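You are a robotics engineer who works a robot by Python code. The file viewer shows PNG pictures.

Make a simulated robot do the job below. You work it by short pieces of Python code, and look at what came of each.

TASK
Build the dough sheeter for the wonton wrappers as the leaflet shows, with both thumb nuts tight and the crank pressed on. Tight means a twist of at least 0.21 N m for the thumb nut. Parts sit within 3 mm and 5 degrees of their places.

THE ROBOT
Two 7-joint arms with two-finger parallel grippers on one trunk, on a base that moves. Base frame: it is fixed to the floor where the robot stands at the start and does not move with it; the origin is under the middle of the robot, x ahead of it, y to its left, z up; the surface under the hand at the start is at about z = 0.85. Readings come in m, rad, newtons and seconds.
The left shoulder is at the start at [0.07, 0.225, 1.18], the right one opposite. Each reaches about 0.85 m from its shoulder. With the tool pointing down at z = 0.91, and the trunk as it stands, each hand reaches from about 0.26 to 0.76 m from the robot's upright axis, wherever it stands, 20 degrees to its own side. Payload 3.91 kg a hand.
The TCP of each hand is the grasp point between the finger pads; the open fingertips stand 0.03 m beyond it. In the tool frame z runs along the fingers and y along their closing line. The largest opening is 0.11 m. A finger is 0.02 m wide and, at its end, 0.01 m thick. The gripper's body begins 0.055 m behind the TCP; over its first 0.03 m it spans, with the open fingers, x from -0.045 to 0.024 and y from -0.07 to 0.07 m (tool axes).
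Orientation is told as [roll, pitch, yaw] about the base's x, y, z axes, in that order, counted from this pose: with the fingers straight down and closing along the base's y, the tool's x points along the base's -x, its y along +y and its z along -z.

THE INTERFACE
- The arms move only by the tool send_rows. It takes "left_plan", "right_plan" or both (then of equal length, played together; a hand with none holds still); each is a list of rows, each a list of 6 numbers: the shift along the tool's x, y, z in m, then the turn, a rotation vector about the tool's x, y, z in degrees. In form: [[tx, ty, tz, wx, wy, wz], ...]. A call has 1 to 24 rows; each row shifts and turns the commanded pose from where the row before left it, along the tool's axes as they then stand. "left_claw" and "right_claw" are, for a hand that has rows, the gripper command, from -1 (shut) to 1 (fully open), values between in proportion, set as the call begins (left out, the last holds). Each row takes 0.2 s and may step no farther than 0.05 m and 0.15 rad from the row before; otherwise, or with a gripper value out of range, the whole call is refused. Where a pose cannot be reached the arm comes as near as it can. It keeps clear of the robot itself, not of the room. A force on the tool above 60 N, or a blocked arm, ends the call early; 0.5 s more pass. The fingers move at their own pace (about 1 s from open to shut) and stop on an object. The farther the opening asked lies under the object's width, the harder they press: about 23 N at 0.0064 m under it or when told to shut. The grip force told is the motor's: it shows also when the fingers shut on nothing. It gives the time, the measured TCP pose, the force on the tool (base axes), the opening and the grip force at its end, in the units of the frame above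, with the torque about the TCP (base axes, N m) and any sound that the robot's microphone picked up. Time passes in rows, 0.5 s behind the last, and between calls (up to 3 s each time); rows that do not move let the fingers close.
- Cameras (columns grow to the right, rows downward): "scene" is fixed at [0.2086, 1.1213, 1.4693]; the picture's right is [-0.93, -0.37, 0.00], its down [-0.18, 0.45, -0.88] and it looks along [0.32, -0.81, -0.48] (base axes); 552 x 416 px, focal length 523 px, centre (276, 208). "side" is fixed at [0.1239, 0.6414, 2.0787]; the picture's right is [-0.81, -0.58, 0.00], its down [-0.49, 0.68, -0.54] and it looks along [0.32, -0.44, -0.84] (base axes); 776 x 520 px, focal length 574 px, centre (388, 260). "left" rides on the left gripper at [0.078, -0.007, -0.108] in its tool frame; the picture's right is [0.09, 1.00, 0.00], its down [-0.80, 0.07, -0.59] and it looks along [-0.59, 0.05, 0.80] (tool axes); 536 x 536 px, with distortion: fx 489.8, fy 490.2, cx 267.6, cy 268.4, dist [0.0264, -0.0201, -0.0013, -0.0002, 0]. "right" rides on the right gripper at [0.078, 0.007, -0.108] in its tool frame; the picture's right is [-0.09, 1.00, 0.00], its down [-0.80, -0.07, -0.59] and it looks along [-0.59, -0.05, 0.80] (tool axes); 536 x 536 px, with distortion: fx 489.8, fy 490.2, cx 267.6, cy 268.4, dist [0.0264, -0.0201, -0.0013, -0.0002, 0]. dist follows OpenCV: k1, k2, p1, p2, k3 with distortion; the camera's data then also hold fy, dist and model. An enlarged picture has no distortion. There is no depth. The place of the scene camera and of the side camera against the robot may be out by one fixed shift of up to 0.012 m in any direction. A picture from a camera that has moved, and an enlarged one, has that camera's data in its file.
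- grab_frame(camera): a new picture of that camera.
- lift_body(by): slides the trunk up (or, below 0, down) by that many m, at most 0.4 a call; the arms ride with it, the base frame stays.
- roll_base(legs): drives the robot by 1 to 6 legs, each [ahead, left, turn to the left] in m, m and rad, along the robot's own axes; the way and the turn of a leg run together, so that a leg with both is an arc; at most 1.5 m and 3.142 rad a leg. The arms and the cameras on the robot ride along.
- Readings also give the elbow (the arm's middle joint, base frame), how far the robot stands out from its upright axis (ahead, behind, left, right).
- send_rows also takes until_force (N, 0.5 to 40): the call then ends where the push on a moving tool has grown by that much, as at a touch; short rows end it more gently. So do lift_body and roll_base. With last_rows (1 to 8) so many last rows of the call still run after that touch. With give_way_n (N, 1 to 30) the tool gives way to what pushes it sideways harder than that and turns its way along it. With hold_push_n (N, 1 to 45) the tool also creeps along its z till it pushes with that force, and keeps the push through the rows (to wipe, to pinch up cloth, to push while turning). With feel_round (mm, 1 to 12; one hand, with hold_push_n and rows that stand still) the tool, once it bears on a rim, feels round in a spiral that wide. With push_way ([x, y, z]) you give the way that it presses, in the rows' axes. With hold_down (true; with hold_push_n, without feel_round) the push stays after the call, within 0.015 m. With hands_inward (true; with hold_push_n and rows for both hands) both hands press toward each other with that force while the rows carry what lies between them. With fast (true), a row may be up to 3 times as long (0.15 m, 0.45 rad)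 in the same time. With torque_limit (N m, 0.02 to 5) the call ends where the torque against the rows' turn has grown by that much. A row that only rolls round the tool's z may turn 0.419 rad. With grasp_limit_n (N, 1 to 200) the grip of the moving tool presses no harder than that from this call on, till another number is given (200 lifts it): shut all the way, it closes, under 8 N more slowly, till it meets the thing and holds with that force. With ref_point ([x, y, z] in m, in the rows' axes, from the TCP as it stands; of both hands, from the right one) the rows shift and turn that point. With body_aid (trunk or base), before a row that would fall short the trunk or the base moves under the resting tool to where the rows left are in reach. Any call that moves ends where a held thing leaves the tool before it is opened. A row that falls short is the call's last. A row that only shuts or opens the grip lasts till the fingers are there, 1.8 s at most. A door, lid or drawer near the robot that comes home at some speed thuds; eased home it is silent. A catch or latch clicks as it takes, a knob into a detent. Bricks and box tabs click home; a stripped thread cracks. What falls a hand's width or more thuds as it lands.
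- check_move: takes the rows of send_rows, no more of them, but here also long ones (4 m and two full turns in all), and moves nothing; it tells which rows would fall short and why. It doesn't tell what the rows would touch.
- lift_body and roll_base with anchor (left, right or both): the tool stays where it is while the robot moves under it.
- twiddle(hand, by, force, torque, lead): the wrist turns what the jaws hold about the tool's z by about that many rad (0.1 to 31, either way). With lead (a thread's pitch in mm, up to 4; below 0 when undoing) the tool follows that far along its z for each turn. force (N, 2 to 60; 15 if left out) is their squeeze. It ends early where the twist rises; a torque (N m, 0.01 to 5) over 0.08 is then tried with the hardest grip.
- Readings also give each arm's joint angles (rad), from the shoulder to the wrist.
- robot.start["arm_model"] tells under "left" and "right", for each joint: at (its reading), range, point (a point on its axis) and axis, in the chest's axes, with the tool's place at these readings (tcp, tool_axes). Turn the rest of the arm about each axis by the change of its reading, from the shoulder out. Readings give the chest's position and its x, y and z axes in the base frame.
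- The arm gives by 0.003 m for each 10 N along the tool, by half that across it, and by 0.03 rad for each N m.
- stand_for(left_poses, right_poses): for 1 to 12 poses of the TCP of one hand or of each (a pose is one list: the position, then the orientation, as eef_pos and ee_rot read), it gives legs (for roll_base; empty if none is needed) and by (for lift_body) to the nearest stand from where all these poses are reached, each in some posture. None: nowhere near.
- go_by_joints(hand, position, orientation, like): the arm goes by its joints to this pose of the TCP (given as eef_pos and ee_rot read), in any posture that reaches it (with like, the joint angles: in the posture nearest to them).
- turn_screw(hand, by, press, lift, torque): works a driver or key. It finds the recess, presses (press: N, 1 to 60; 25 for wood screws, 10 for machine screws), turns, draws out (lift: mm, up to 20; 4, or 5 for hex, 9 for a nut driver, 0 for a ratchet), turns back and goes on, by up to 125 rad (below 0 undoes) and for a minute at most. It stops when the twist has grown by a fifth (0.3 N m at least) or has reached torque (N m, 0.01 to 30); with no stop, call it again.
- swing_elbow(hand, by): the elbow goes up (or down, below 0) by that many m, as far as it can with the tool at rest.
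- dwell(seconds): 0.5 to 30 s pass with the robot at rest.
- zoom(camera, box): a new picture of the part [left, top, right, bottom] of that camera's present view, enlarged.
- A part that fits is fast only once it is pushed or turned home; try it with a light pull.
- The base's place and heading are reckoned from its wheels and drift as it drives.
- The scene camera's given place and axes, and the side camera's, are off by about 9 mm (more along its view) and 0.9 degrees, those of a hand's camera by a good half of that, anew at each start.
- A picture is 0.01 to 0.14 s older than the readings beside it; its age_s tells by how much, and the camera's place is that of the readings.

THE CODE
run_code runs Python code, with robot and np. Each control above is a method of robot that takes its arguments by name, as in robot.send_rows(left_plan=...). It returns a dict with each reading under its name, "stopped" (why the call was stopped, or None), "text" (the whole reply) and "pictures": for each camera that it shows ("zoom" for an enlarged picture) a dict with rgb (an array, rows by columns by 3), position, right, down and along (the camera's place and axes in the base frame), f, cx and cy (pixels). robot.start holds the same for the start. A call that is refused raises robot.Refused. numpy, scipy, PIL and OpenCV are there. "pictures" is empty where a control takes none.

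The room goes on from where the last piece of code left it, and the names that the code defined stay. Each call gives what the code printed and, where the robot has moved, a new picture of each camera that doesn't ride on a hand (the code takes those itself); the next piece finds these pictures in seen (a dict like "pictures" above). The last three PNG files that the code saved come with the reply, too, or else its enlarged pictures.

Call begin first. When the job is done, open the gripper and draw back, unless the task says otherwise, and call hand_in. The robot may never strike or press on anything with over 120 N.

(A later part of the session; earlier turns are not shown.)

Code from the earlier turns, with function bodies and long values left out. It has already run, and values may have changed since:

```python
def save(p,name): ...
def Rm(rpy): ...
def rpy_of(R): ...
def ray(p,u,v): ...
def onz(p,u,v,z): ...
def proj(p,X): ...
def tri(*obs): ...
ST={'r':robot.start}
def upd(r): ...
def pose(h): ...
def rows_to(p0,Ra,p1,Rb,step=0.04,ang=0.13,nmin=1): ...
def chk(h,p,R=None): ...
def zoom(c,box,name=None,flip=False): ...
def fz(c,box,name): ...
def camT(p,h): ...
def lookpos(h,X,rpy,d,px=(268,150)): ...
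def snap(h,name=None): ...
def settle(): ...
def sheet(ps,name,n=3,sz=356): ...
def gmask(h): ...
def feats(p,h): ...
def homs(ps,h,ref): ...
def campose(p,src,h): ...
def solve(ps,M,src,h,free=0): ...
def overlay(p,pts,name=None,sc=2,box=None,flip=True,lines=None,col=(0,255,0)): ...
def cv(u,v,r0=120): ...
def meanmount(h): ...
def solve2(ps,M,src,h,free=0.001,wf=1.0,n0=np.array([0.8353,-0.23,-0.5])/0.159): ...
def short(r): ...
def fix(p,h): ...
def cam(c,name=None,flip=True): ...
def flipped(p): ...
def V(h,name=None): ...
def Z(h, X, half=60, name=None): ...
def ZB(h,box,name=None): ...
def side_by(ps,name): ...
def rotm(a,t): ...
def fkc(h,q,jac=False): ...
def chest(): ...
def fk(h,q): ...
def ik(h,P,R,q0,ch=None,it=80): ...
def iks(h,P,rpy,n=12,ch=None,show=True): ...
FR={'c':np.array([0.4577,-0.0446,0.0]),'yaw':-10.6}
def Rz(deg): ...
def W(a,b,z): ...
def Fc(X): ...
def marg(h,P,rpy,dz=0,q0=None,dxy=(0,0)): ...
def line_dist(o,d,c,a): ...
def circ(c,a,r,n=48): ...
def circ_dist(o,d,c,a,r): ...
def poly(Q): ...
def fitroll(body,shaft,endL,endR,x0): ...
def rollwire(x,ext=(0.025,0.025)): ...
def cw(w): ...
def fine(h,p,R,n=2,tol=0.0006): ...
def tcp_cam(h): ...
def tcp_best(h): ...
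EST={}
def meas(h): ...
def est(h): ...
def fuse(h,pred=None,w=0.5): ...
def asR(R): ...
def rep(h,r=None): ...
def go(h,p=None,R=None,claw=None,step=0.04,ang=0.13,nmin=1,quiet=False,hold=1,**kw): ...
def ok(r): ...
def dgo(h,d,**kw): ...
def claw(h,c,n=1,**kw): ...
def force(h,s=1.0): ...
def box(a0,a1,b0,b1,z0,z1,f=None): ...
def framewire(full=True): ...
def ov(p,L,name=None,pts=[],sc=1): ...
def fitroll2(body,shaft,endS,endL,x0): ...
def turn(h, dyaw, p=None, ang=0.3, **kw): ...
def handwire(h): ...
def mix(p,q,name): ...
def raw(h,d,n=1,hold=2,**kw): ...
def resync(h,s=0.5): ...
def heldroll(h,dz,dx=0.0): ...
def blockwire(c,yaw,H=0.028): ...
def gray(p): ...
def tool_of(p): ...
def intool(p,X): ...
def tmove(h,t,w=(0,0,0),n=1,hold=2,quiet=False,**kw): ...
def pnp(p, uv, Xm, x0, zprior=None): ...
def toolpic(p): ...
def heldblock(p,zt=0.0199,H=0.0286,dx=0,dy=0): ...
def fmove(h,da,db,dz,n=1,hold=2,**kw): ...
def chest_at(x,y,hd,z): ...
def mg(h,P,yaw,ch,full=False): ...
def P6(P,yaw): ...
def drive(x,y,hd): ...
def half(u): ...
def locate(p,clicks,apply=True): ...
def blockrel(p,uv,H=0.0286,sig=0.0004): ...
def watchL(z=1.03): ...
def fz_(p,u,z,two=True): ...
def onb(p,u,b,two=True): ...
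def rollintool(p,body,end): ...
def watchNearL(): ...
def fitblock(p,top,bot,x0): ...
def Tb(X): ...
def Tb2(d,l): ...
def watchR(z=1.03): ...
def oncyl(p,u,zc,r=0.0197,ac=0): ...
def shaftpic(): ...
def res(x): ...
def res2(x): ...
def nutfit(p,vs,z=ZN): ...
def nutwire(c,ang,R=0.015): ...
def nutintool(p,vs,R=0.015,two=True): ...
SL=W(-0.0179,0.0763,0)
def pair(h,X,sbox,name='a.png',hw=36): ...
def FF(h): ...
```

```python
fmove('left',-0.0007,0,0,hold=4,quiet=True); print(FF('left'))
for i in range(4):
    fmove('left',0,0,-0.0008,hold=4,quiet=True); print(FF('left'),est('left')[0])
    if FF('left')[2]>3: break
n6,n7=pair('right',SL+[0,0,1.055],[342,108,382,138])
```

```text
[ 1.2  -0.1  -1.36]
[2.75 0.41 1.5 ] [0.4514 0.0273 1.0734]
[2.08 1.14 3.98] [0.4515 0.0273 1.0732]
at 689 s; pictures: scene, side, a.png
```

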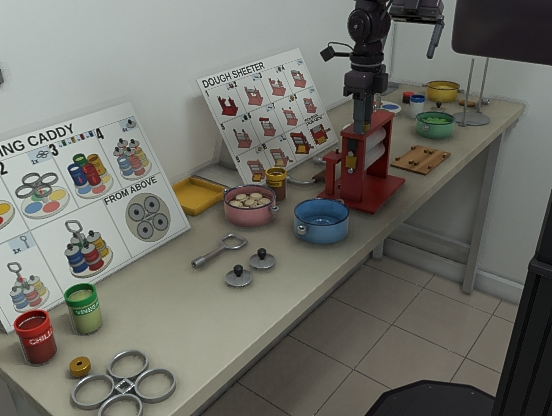

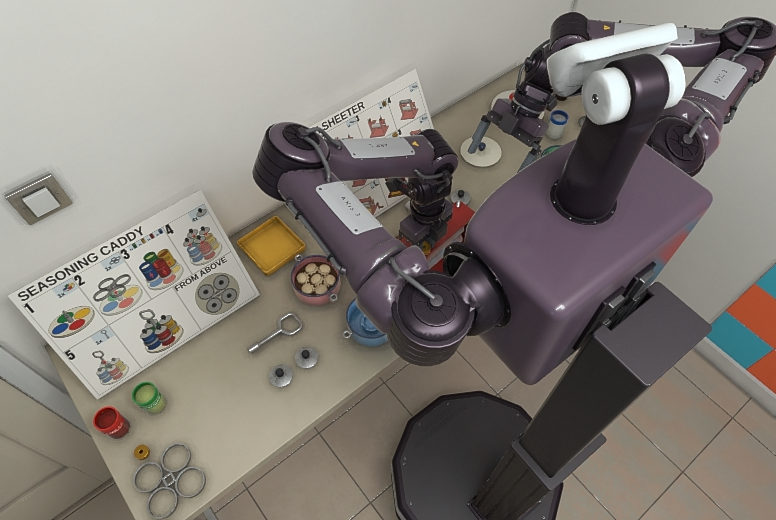

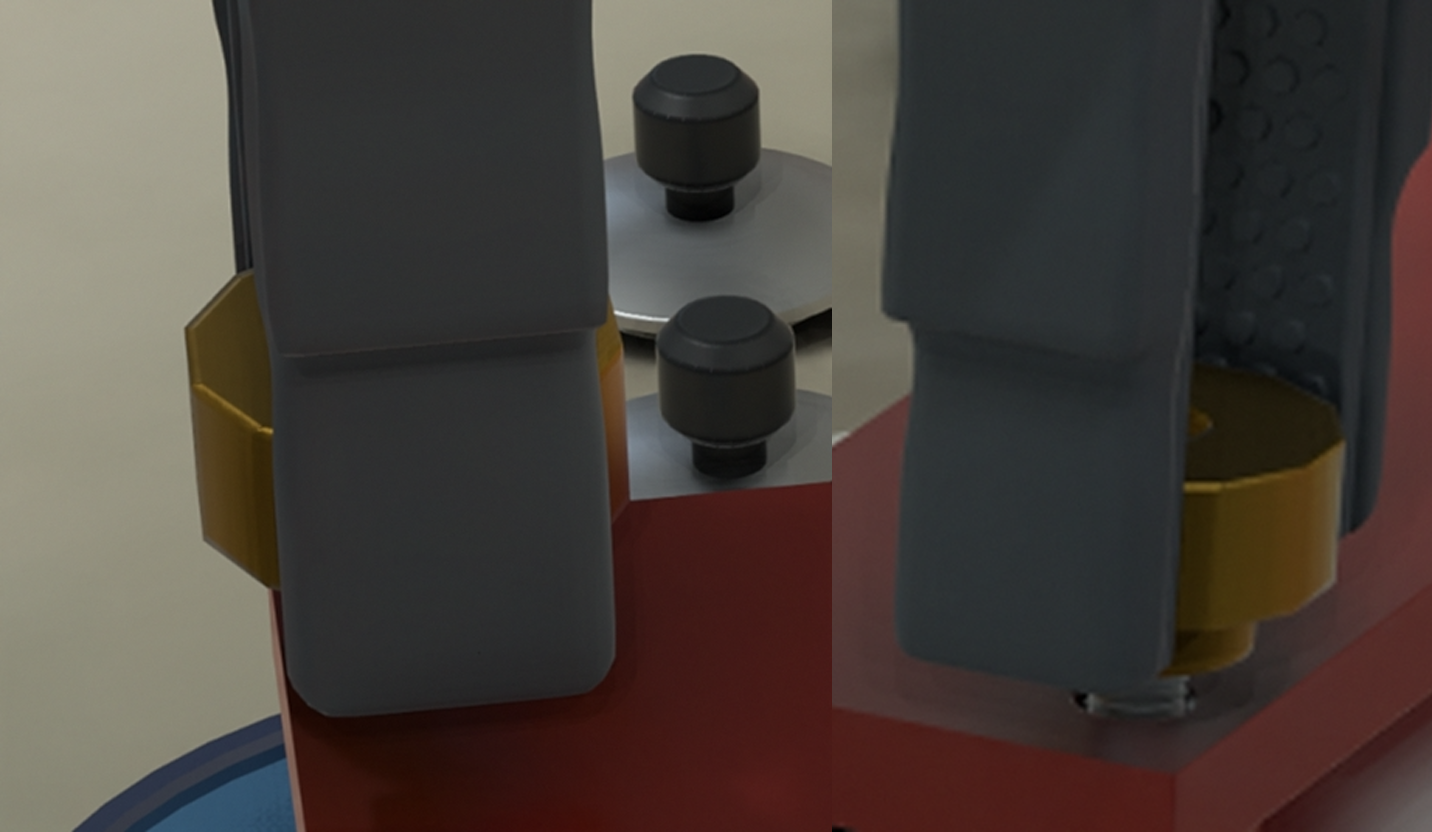

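```python
fmove('left',0,0,0.001,quiet=True)
claw('left',cw(0.038),2,grasp_limit_n=200)
fmove('left',-0.0004,0.0002,0.0)
SB=[342,112,382,142]
s_a=zoom('scene',SB); nn=ZB('left',[190,250,350,410])
r=upd(robot.twiddle(hand='left',by=6.3,force=15,torque=0.27,lead=1.25)); fuse('left'); rep('left'); print(r['text'])
s_b=zoom('scene',SB); side_by([s_a,s_b],'a.png'); nn2=ZB('left',[190,250,350,410]); side_by([nn,nn2],'b.png')
```

```text
left pos [0.4514 0.0272 1.0738] rpy [ -0.1  -0.1 169.3] F [1.0, 0.27, 0.66] T [0.01, 0.0, -0.01] w 0.0375 gf 0.0 stop None t 690.8
left pos [0.4512 0.0273 1.0738] rpy [ -0.1  -0.1 169.3] F [0.49, -0.11, -0.27] T [0.01, 0.02, 0.04] w 0.0375 gf 0.1 stop None t 691.5
left pos [0.4514 0.027  1.0726] rpy [  0.1  -0.  -10.7] F [0.83, 0.0, -0.29] T [0.0, 0.02, 0.02] w 0.0445 gf 0.0 stop None t 709.6
   !! fingers rolled: 6.283
   !! strokes: 3
time: 709.6
left_eef_pos: [0.4517, 0.0278, 1.0724]
left_ee_rot: [0.004, 0.001, -0.186]
left_force: [-0.1, 1.0, 0.3]
left_mean force: [0.83, 0.0, -0.29]
left_wrist_torque: [0.0, 0.02, 0.02]
left_grip_width: 0.0445
left_grip_force: 0.0
left_joint angles: [1.953, -0.063, -2.267, 1.911, -0.784, 0.143, -2.697]
left_elbow: [0.5162, 0.2272, 1.5357]
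right_eef_pos: [0.4024, -0.1751, 1.1923]
right_ee_rot: [0.0, -0.56, 1.386]
right_force: [-0.5, -0.3, 0.3]
right_mean force: [-0.18, 0.08, -0.08]
right_wrist_torque: [0.05, -0.01, -0.01]
right_grip_width: 0.1099
right_grip_force: 0.0
right_joint angles: [1.965, 1.421, -2.032, 2.175, -1.129, 0.45, 0.698]
right_elbow: [0.0939, -0.3819, 1.4521]
trunk travel left (down, up): [-0.933, 0.007]
robot x, y, heading: [0.1221, 0.1507, -0.307]
stands out: [0.441, 0.265, 0.285, 0.592]
chest position: [0.1282, 0.1485, 1.4353]
chest axes: [[0.9532, -0.3024, -0.0033], [0.3024, 0.9532, 0.0019], [0.0026, -0.0029, 1.0]]
fingers rolled: 6.283
strokes: 3
at 710 s; pictures: scene, side, a.png, b.png
```

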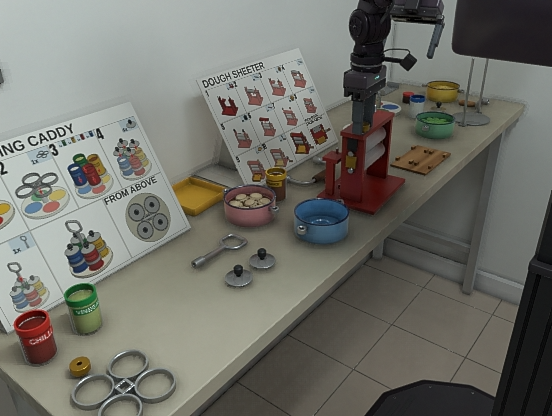

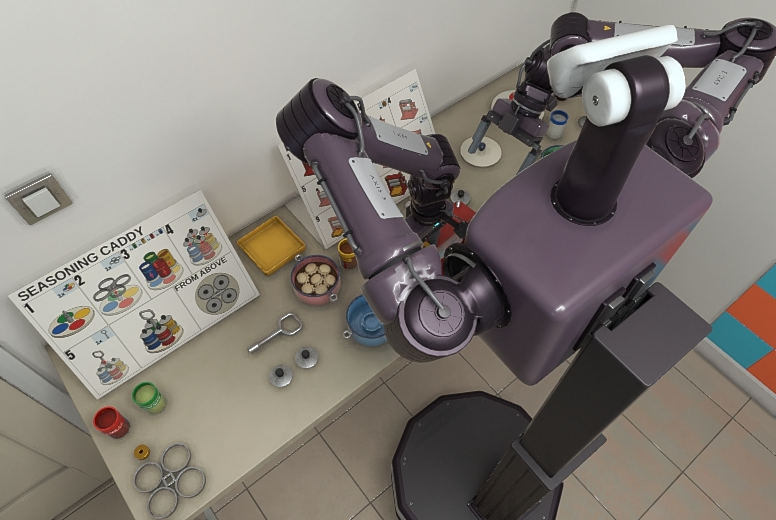

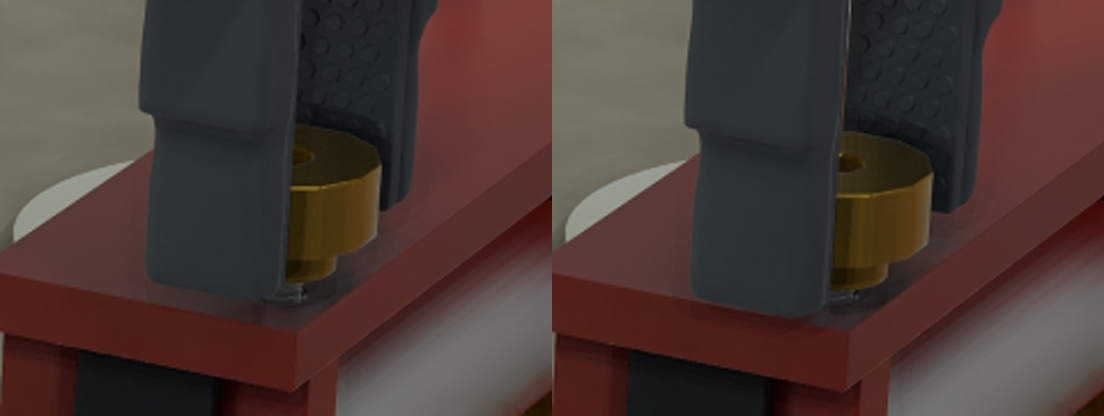

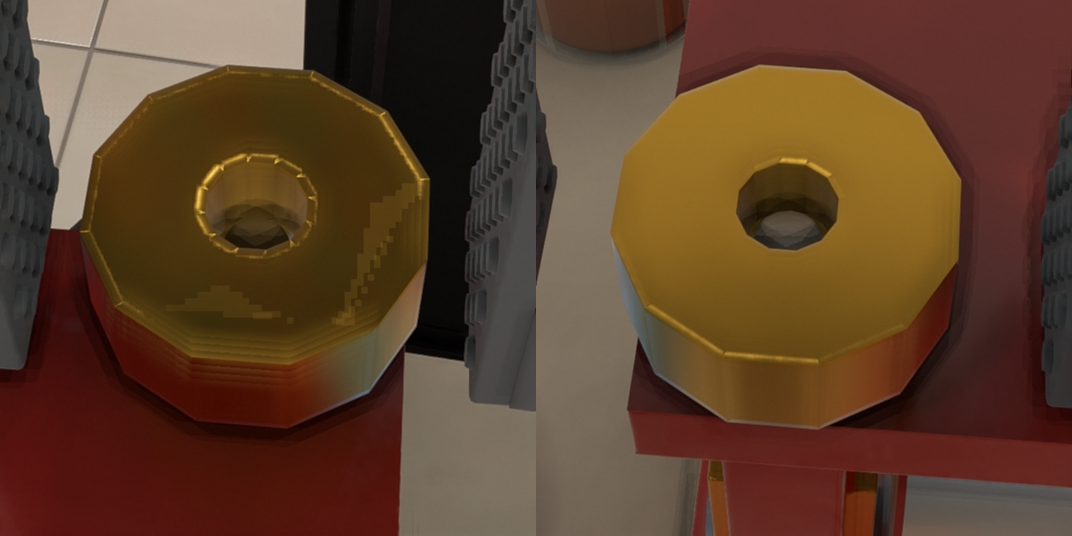

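```python
r=robot.twiddle(hand='left',by=25,force=15,torque=0.27,lead=1.25)
upd(r)
print(r['text'])
print(r['stopped'])
V('right','a.png'); V('left','b.png')
```

```text
time: 777.4
left_eef_pos: [0.4509, 0.0272, 1.0685]
left_ee_rot: [0.004, 0.006, -0.203]
left_force: [-0.2, 0.7, -0.1]
left_mean force: [-0.15, -0.58, -0.49]
left_wrist_torque: [0.01, 0.0, -0.05]
left_grip_width: 0.0445
left_grip_force: 0.1
left_joint angles: [1.62, 0.129, -1.963, 1.847, -1.185, -0.052, -2.911]
left_elbow: [0.5488, 0.2764, 1.444]
right_eef_pos: [0.4028, -0.1751, 1.1923]
right_ee_rot: [0.0, -0.56, 1.386]
right_force: [1.4, -0.4, 0.2]
right_mean force: [-0.01, 0.22, -0.09]
right_wrist_torque: [-0.01, 0.01, -0.01]
right_grip_width: 0.1099
right_grip_force: 0.1
right_joint angles: [1.965, 1.421, -2.032, 2.175, -1.129, 0.45, 0.698]
right_elbow: [0.0939, -0.3819, 1.4521]
trunk travel left (down, up): [-0.931, 0.009]
robot x, y, heading: [0.1222, 0.1507, -0.307]
stands out: [0.441, 0.265, 0.31, 0.592]
chest position: [0.1286, 0.1487, 1.4353]
chest axes: [[0.9532, -0.3024, -0.0035], [0.3024, 0.9532, 0.0017], [0.0028, -0.0027, 1.0]]
fingers rolled: 18.85
strokes: 7
None
at 777 s; pictures: scene, side, a.png, b.png
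```

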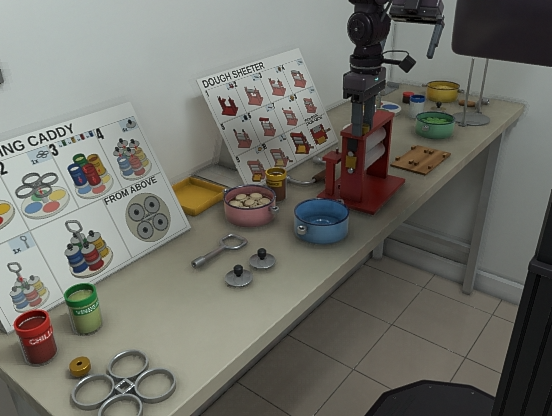

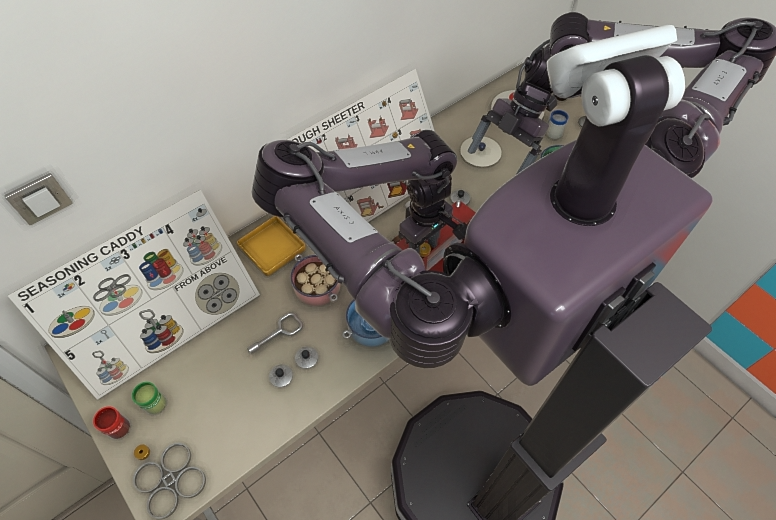

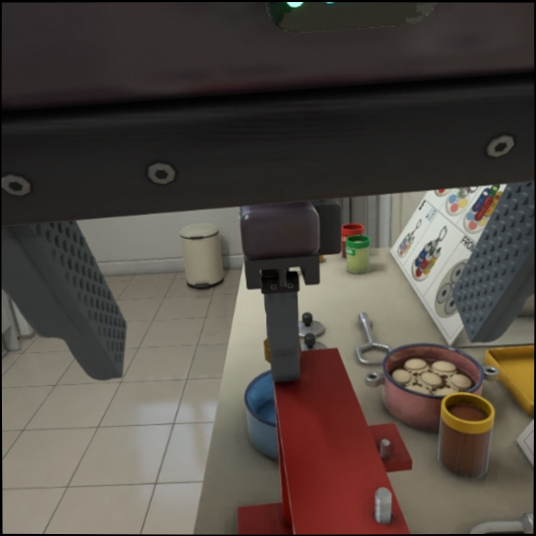

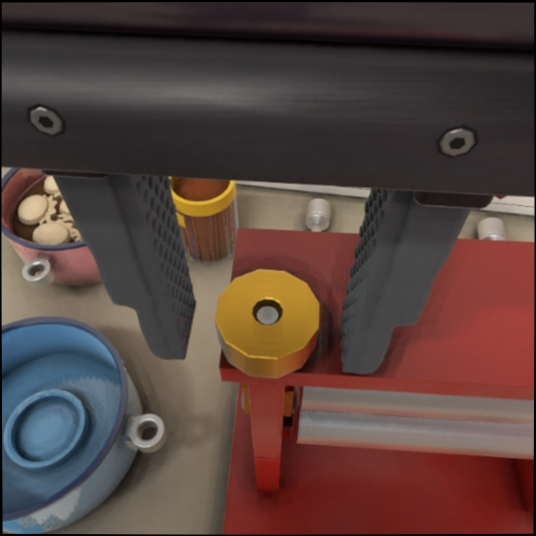

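```python
print({k:v for k,v in r.items() if k not in('pictures','text')})
zoom('scene',SB,'a.png')
Z('right',np.array([0.4514,0.027,1.04]),0.03,'b.png') if False else None
import inspect
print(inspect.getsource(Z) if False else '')
p=ZB('right',[240,320,330,410],'b.png')
```

```text
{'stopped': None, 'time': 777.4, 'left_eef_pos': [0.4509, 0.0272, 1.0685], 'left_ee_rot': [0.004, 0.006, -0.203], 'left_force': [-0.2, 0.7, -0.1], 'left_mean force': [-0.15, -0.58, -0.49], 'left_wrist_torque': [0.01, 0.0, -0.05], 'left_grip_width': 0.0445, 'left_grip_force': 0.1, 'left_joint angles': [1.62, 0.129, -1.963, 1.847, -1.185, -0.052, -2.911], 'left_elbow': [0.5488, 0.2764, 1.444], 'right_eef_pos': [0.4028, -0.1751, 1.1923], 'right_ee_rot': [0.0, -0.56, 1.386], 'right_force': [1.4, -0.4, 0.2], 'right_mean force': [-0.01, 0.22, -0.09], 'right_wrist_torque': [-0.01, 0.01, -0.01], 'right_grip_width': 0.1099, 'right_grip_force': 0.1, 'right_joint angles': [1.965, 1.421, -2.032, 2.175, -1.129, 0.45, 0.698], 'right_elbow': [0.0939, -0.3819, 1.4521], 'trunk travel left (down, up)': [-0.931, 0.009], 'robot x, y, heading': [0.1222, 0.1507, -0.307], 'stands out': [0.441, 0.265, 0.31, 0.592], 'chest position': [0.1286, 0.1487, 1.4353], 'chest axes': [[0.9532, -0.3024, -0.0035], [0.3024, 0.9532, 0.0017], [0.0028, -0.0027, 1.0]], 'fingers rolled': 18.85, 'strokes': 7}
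at 777 s; pictures: a.png, b.png
```

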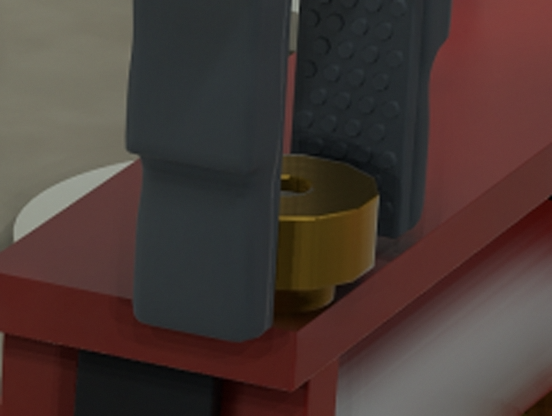

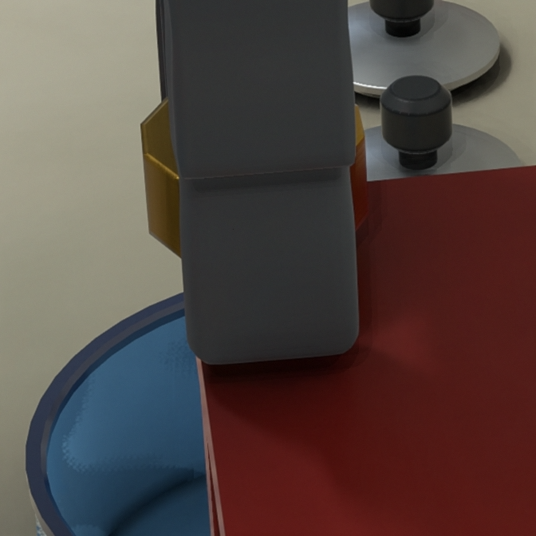

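```python
tmove('left',[0,0,-0.0015],[0,0,0])
r=robot.twiddle(hand='left',by=6.3,force=15,torque=0.27,lead=1.25)
upd(r)
print(r['text'])
print(r['stopped'])
zoom('scene',SB,'a.png'); V('left','b.png')
```

```text
left pos [0.4519 0.0275 1.0692] rpy [  0.2   0.4 -11.6] F [0.48, 0.13, 0.3] T [0.01, 0.01, 0.0] w 0.0445 gf 0.0 stop None t 778.1
time: 815.6
left_eef_pos: [0.4503, 0.028, 1.0691]
left_ee_rot: [0.004, 0.002, 1.067]
left_force: [-0.3, 0.3, -0.5]
left_mean force: [-0.12, -0.3, -0.52]
left_wrist_torque: [0.01, -0.02, -0.04]
left_grip_width: 0.0448
left_grip_force: 0.1
left_joint angles: [1.482, 0.176, -1.822, 1.826, -1.332, -0.15, -1.695]
left_elbow: [0.5533, 0.2866, 1.4068]
right_eef_pos: [0.4028, -0.1751, 1.1922]
right_ee_rot: [0.0, -0.56, 1.386]
right_force: [-0.2, 0.2, -0.3]
right_mean force: [0.06, -0.01, -0.05]
right_wrist_torque: [0.02, 0.0, -0.03]
right_grip_width: 0.1099
right_grip_force: 0.0
right_joint angles: [1.965, 1.421, -2.032, 2.175, -1.129, 0.45, 0.698]
right_elbow: [0.0939, -0.3819, 1.4521]
trunk travel left (down, up): [-0.931, 0.009]
robot x, y, heading: [0.1222, 0.1507, -0.307]
stands out: [0.441, 0.265, 0.317, 0.592]
chest position: [0.1286, 0.1488, 1.4353]
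chest axes: [[0.9532, -0.3024, -0.0035], [0.3024, 0.9532, 0.0017], [0.0028, -0.0027, 1.0]]
fingers rolled: 4.922
strokes: 4
stopped: the twist at the wrist rose to the torque asked for
the twist at the wrist rose to the torque asked for
at 816 s; pictures: scene, side, a.png, b.png
```

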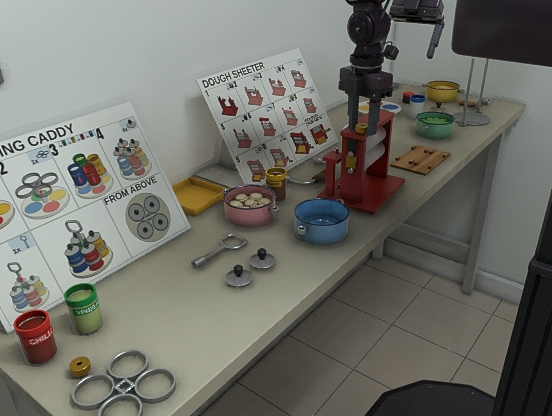

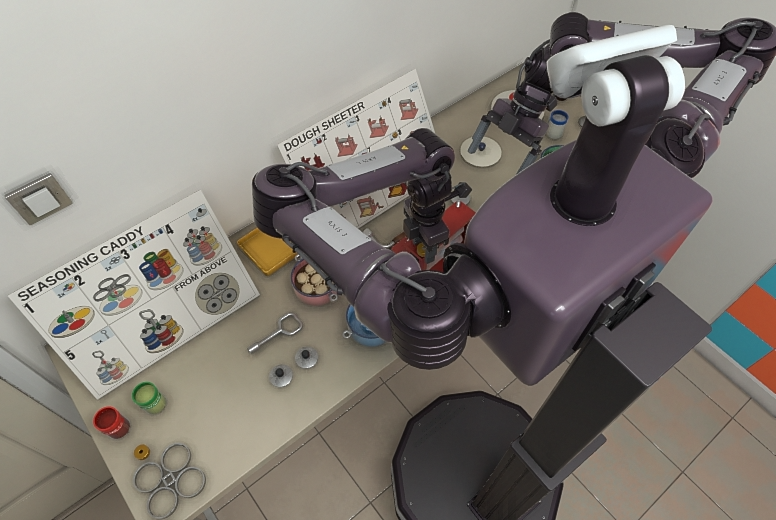

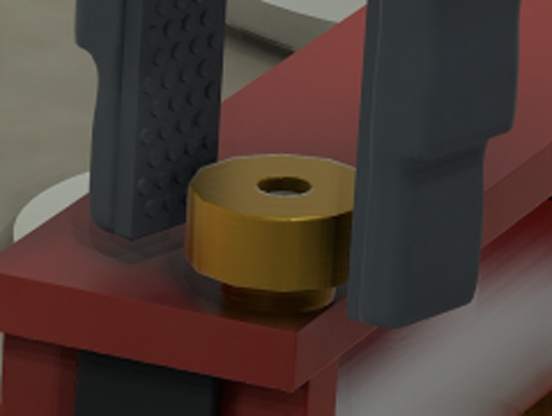

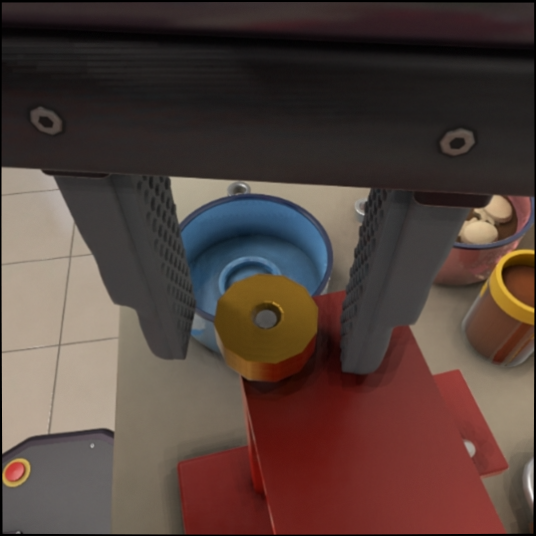

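```python
def tq(h,n=5):
    T=[];F=[]
    for i in range(n):
        r=robot.dwell(seconds=0.5); upd(r)
        T.append(r[h+'_wrist_torque']); F.append(r[h+'_mean force'])
    T=np.array(T);F=np.array(F)
    print('Tz %.3f +- %.3f'%(T[:,2].mean(),T[:,2].std()/np.sqrt(n)),'Txy',T[:,:2].mean(0).round(2),'F',F.mean(0).round(1),'yaw %.2f'%np.degrees(r[h+'_ee_rot'][2]),'w',r[h+'_grip_width'])
    return T[:,2].mean()
t0=tq('left',6)
claw('left',-1,5,grasp_limit_n=200)
t1=tq('left',4)
for k in range(6):
    r=robot.send_rows(left_plan=[[0,0,0,0,0,0.35],[0,0,0,0,0,0.35]]); upd(r)
    t=tq('left',4)
    if t-t0>0.235: break
```

```text
Tz -0.005 +- 0.007 Txy [0.01 0.  ] F [-0.2 -0.   0.1] yaw 61.13 w 0.0448
left pos [0.4516 0.0277 1.0684] rpy [ 0.2  0.3 41.2] F [0.09, -1.01, -0.13] T [0.05, 0.03, 0.01] w 0.0284 gf 22.8 stop None t 820.3
Tz 0.003 +- 0.004 Txy [0.04 0.05] F [-0.1 -2.4 -0. ] yaw 61.19 w 0.0284
Tz 0.105 +- 0.011 Txy [-0.04 -0.  ] F [-0.8 -1.4 -0.1] yaw 60.68 w 0.0284
Tz 0.073 +- 0.013 Txy [ 0.01 -0.02] F [-1.6  1.8  0.1] yaw 60.10 w 0.0284
Tz 0.115 +- 0.021 Txy [-0.04 -0.03] F [-1.8  1.8  0.1] yaw 59.01 w 0.0284
Tz 0.110 +- 0.013 Txy [-0.05 -0.02] F [-0.7 -0.7  0. ] yaw 58.67 w 0.0284
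Tz 0.120 +- 0.020 Txy [-0.04 -0.02] F [-0.5 -1.6  0.1] yaw 57.81 w 0.0284
Tz 0.112 +- 0.033 Txy [-0.03 -0.01] F [-0.6 -1.5  0.1] yaw 57.24 w 0.0284
at 839 s; pictures: scene, side
```

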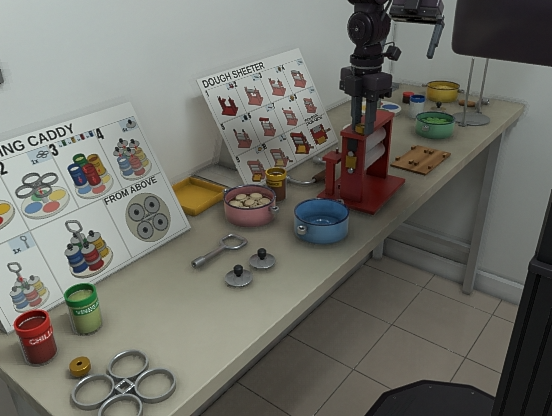

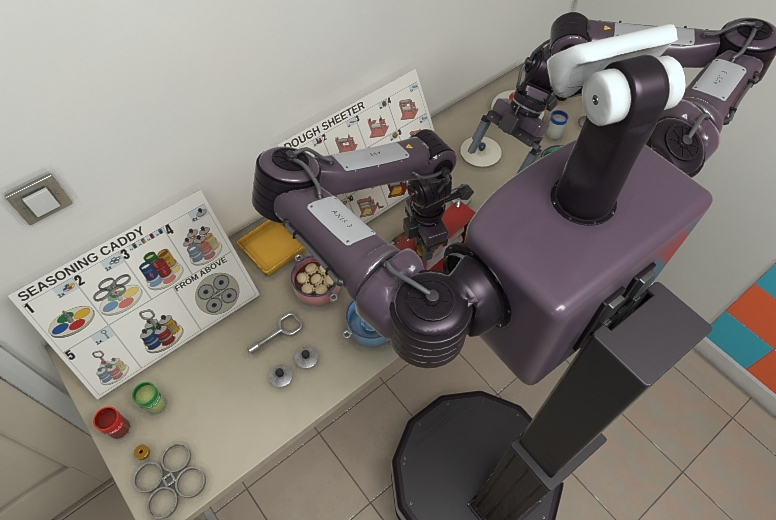

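```python
EST.clear()
zoom('scene',SB,'a.png'); p=ZB('left',[200,250,340,390],'b.png'); V('right','c.png')
```

```text
at 839 s; pictures: a.png, b.png, c.png
```

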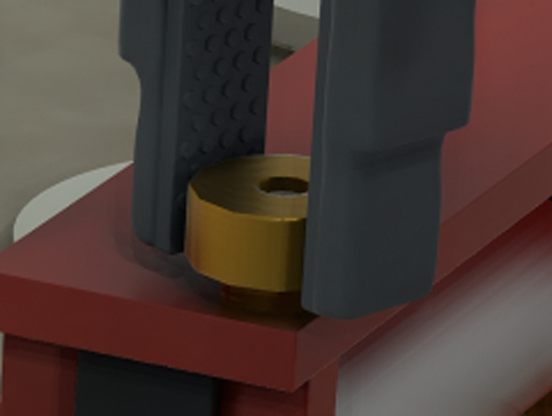

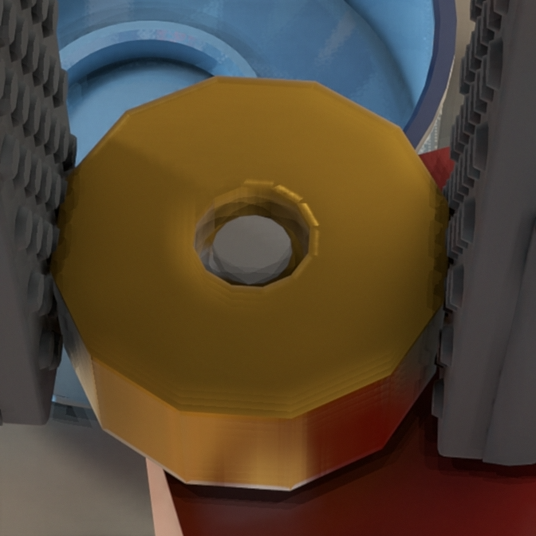

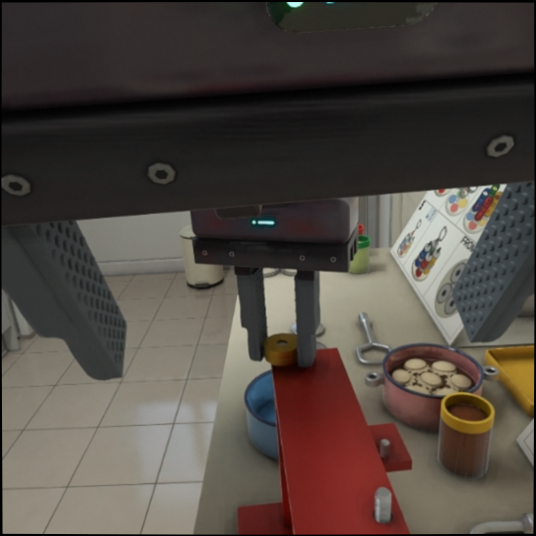

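```python
pA=ZB('left',[200,250,340,390],'a.png')
r=robot.send_rows(left_plan=[[0,0,0,0,0,0.5]]*10,torque_limit=0.15); upd(r); print(r['stopped'],r['left_wrist_torque'],np.degrees(r['left_ee_rot']))
t=tq('left',5)
pB=ZB('left',[200,250,340,390],'b.png')
```

```text
stopped in row 3 (left hand): the torque grew by the amount asked; the commanded pose is now the measured one [-0.03, -0.04, -0.09] [ 0.1146  0.1719 56.7228]
Tz -0.038 +- 0.009 Txy [-0.03 -0.02] F [-0.5 -1.5  0.1] yaw 56.78 w 0.0284
at 842 s; pictures: scene, side, a.png, b.png
```

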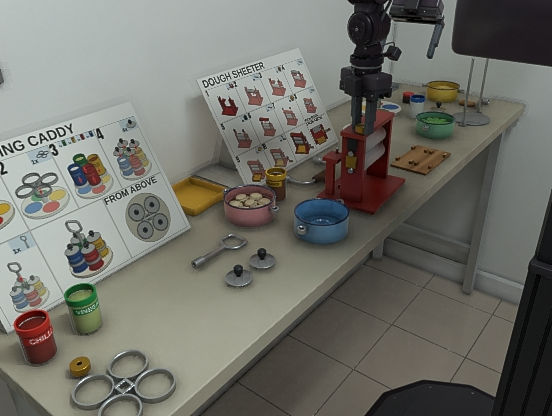

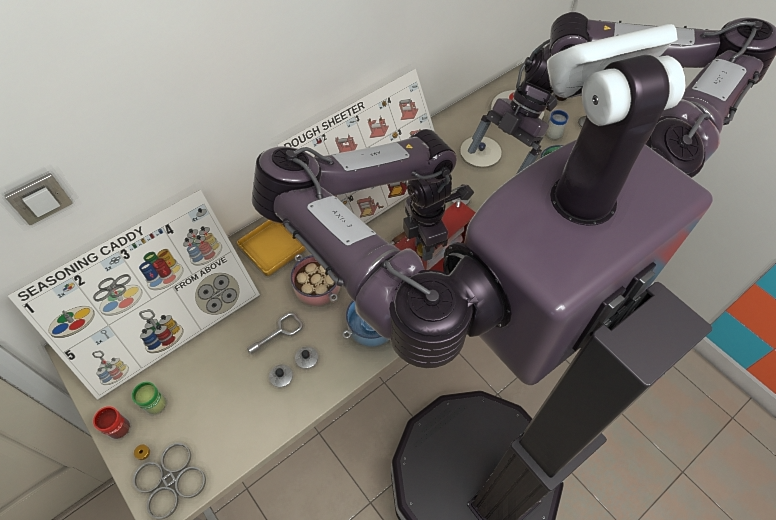

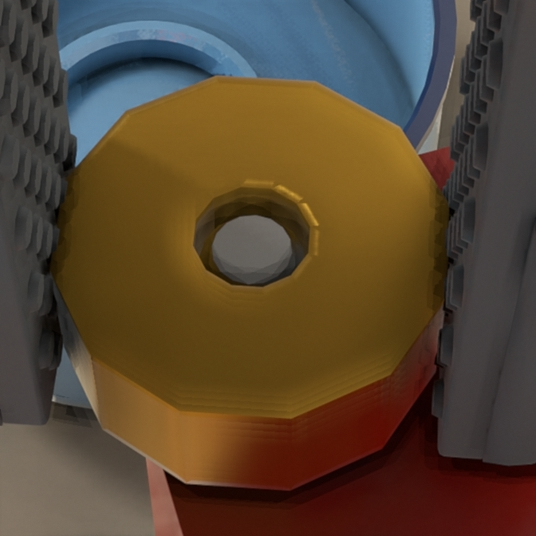

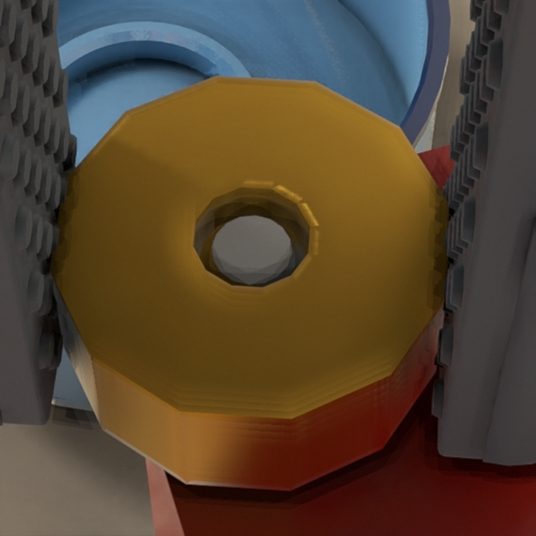

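```python
t=tq('left',4)
y0=np.degrees(ST['r']['left_ee_rot'][2])
r=robot.send_rows(left_plan=[[0,0,0,0,0,0.4]]*10,torque_limit=0.26); upd(r); print(r['stopped'],r['left_wrist_torque'],np.degrees(r['left_ee_rot'][2])-y0)
for i in range(5):
    r=robot.dwell(seconds=0.5); upd(r); print(r['time'],r['left_wrist_torque'],round(np.degrees(r['left_ee_rot'][2])-y0,2),r['left_joint angles'][6])
pB=ZB('left',[200,250,340,390],'b.png')
```

```text
Tz -0.030 +- 0.013 Txy [-0.04 -0.04] F [-0.5 -1.5 -0.2] yaw 56.78 w 0.0284
stopped in row 4 (left hand): the torque grew by the amount asked; the commanded pose is now the measured one [-0.05, -0.07, -0.03] -0.5729577951308258
845.8 [-0.05, -0.06, -0.02] -0.57 -1.745
846.3 [-0.04, 0.01, -0.05] -0.57 -1.745
846.8 [-0.05, -0.04, -0.03] -0.57 -1.745
847.4 [-0.07, -0.01, 0.0] -0.57 -1.745
847.9 [-0.05, -0.04, 0.0] -0.57 -1.745
at 848 s; pictures: scene, side, b.png
```

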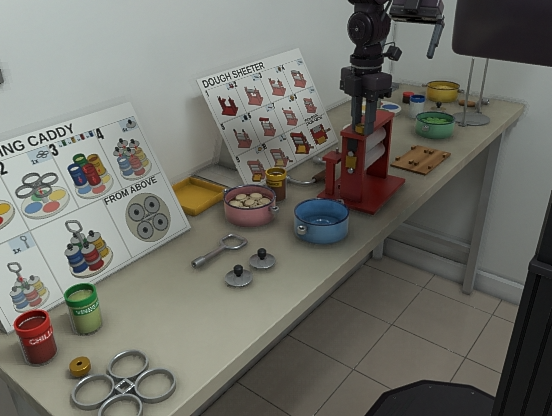

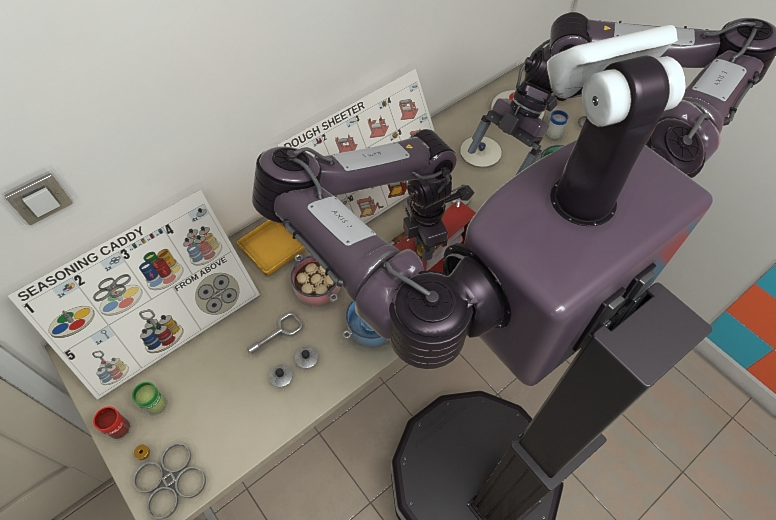

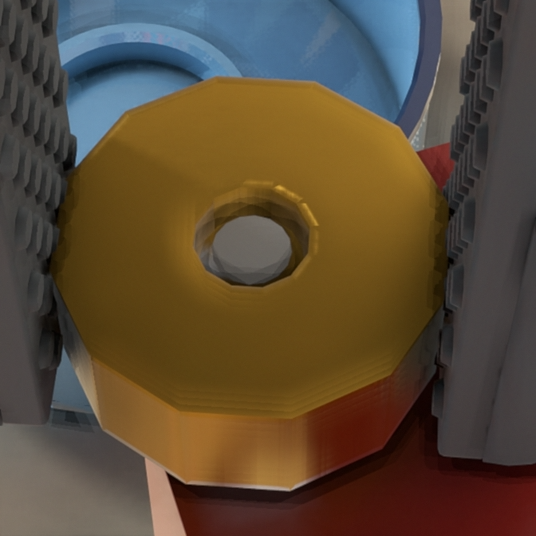

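```python
y0=np.degrees(ST['r']['left_ee_rot'][2])
zoom('scene',SB,'a.png')
r=robot.send_rows(left_plan=[[0,0,0,0,0,0.4]]*24,torque_limit=0.33); upd(r); print(r['stopped'],r['left_wrist_torque'],np.degrees(r['left_ee_rot'][2])-y0,r['left_grip_width'])
print([l for l in r['text'].split('\n') if 'sound' in l or 'hear' in l])
pB=ZB('left',[200,250,340,390],'b.png'); zoom('scene',SB,'c.png')
```

```text
None [-0.04, -0.03, 0.25] -9.052733163067003 0.0284
[]
at 856 s; pictures: scene, side, a.png, b.png, c.png
```

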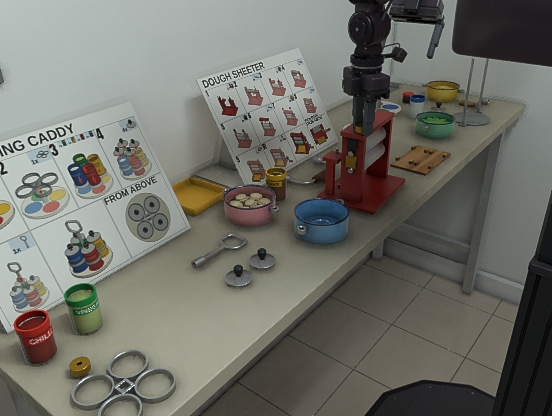

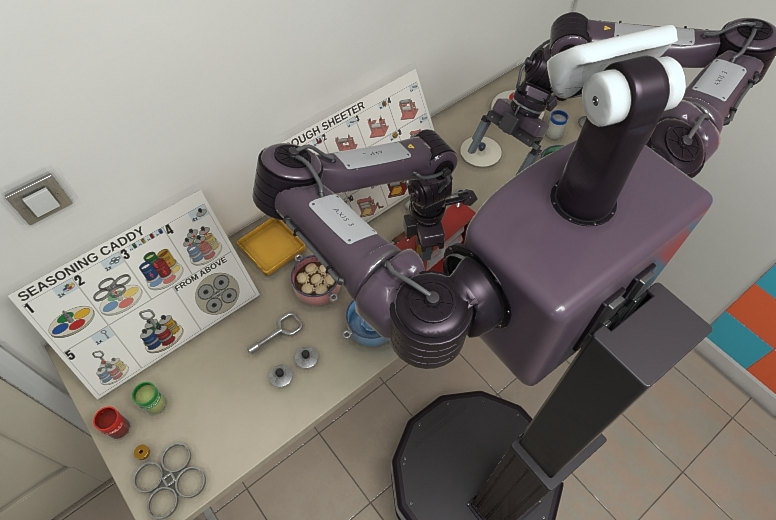

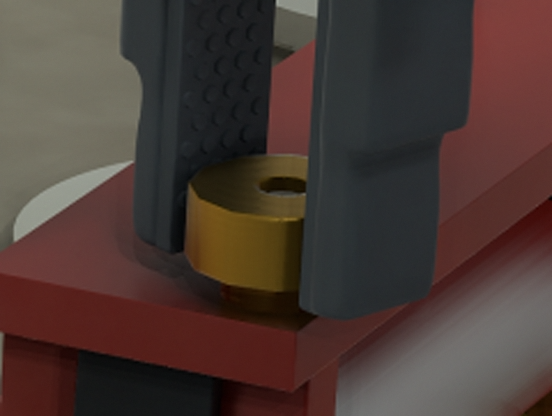

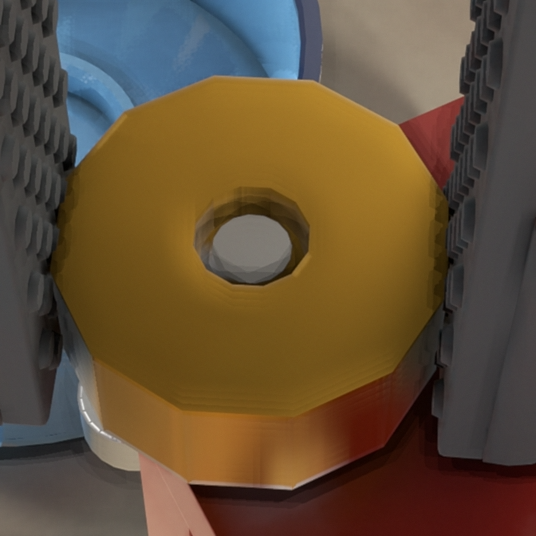

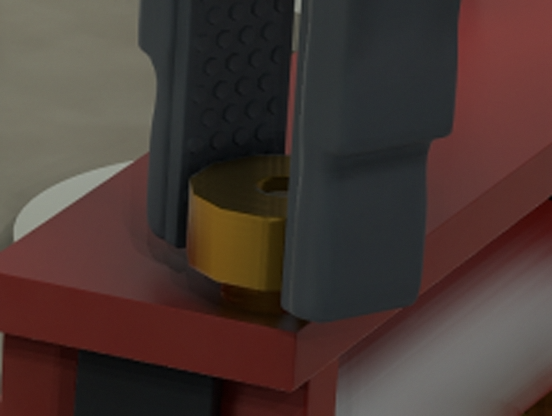

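```python
for i in range(8):
    r=robot.dwell(seconds=0.5); upd(r); print(r['time'],r['left_wrist_torque'],round(np.degrees(r['left_ee_rot'][2]),2),r['left_joint angles'][6],r['left_mean force'])
```

```text
856.4 [-0.04, -0.04, 0.14] 46.87 -1.895 [-1.73, 1.91, 0.51]
856.9 [-0.04, -0.02, 0.12] 46.75 -1.895 [-2.31, 1.79, 0.35]
857.4 [-0.02, -0.06, 0.13] 46.75 -1.897 [-1.92, 2.08, 0.09]
858.0 [-0.03, -0.04, 0.08] 46.75 -1.897 [-2.08, 1.91, 0.18]
858.5 [-0.02, -0.03, 0.11] 46.75 -1.897 [-1.92, 2.22, -0.35]
859.0 [-0.03, 0.01, 0.11] 46.75 -1.897 [-1.68, 1.99, 0.31]
859.5 [-0.04, -0.04, 0.08] 46.75 -1.897 [-2.21, 1.67, 0.18]
860.0 [-0.05, -0.06, 0.09] 46.75 -1.897 [-2.1, 2.01, 0.15]
at 860 s; pictures: scene, side
```

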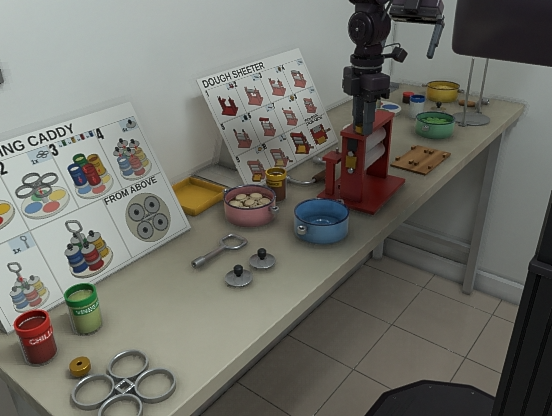

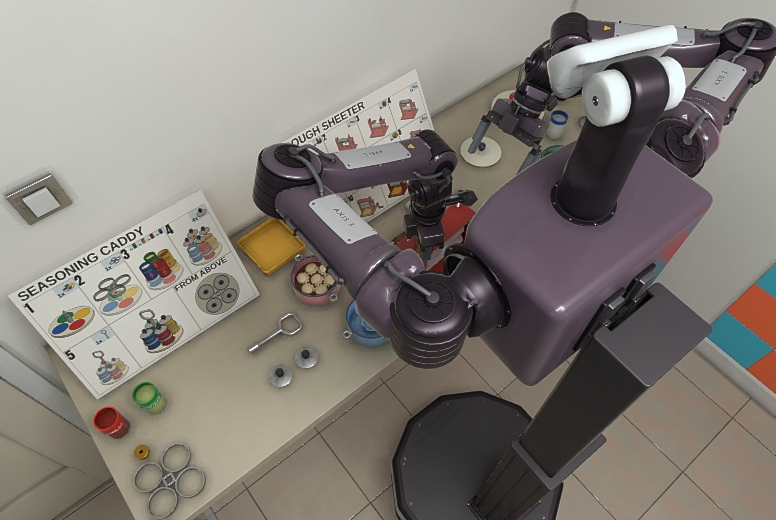

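```python
r=robot.send_rows(left_plan=[[0,0,0,0,0,-0.2]]); upd(r)
claw('left',cw(0.05),4)
EST.clear()
P,R=pose('left'); print(P,rpy_of(R))
go('left',np.array(P)+[0,0,0.07],R,step=0.015)
turn('left',-57)
rep('left')
print(W(0.0179,-0.0763,1.07))
for yaw in (-100,-70,-40,-10,20,50,80):
    print(yaw,'L',marg('left',W(0.0179,-0.0763,1.07),(0,0,yaw),0),'R',marg('right',W(0.0179,-0.0763,1.07),(0,0,yaw),0))
```

```text
left pos [0.4508 0.0272 1.0695] rpy [ 0.3  0.1 46.8] F [-0.29, 0.08, -0.48] T [-0.02, 0.02, -0.02] w 0.0505 gf 0.0 stop None t 861.6
[0.4498 0.0277 1.0694] [0.008 0.002 0.817]
left pos [0.4506 0.0276 1.1385] rpy [ 0.4  0.1 46.8] F [0.1, 0.0, 0.3] T [-0.01, -0.04, -0.01] w 0.0505 gf 0.0 stop None t 863.2
left pos [0.4505 0.0273 1.1387] rpy [  0.4   0.1 -10.1] F [0.2, 0.4, 0.1] T [-0.01, 0.0, 0.01] w 0.0505 gf 0.1 stop None t 865.3
left pos [0.4505 0.0273 1.1387] rpy [  0.4   0.1 -10.1] F [0.2, 0.4, 0.1] T [-0.01, 0.0, 0.01] w 0.0505 gf 0.1 stop None t 865.3
[ 0.4579 -0.1308  1.07  ]
-100 L -0.428 R -0.372
-70 L -0.262 R -0.195
-40 L -0.133 R -0.028
-10 L -0.011 R 0.27
20 L 0.01 R 0.3
50 L 0.02 R 0.31
80 L 0.03 R 0.32
at 865 s; pictures: scene, side
```

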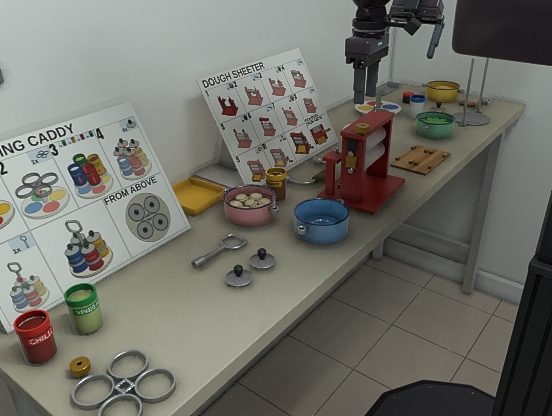

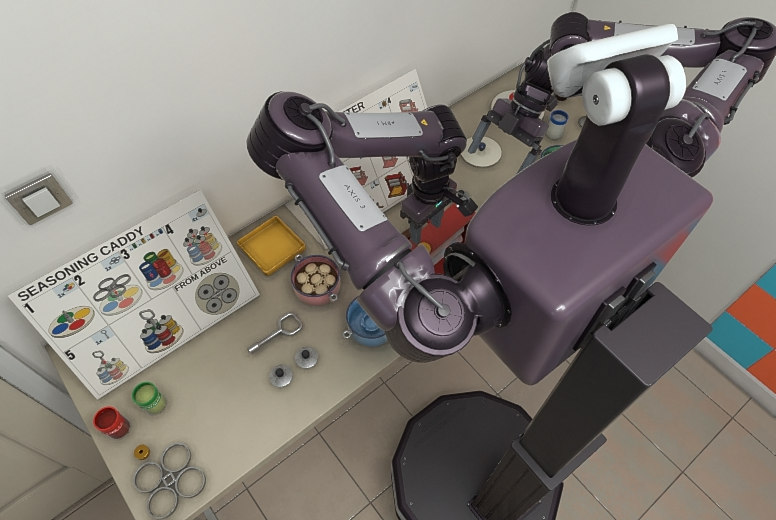

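```python
import inspect
N2=np.array([0.713,0.68,0.885])
for yaw in (-130,-100,-70,-40,-10,20,50,80):
    print(yaw,marg('left',N2,(0,0,yaw),0),marg('left',N2+[0,0,0.1],(0,0,yaw),0))
zoom('scene',[50,335,130,395],'a.png'); zoom('side',[100,415,190,475],'b.png')
```

```text
-130 -1.097 0.46
-100 -0.915 -0.828
-70 -0.654 -0.598
-40 -0.437 -0.326
-10 -0.296 -0.272
20 -0.152 -0.617
50 -0.035 -0.236
80 -0.035 0.0
at 865 s; pictures: a.png, b.png
```

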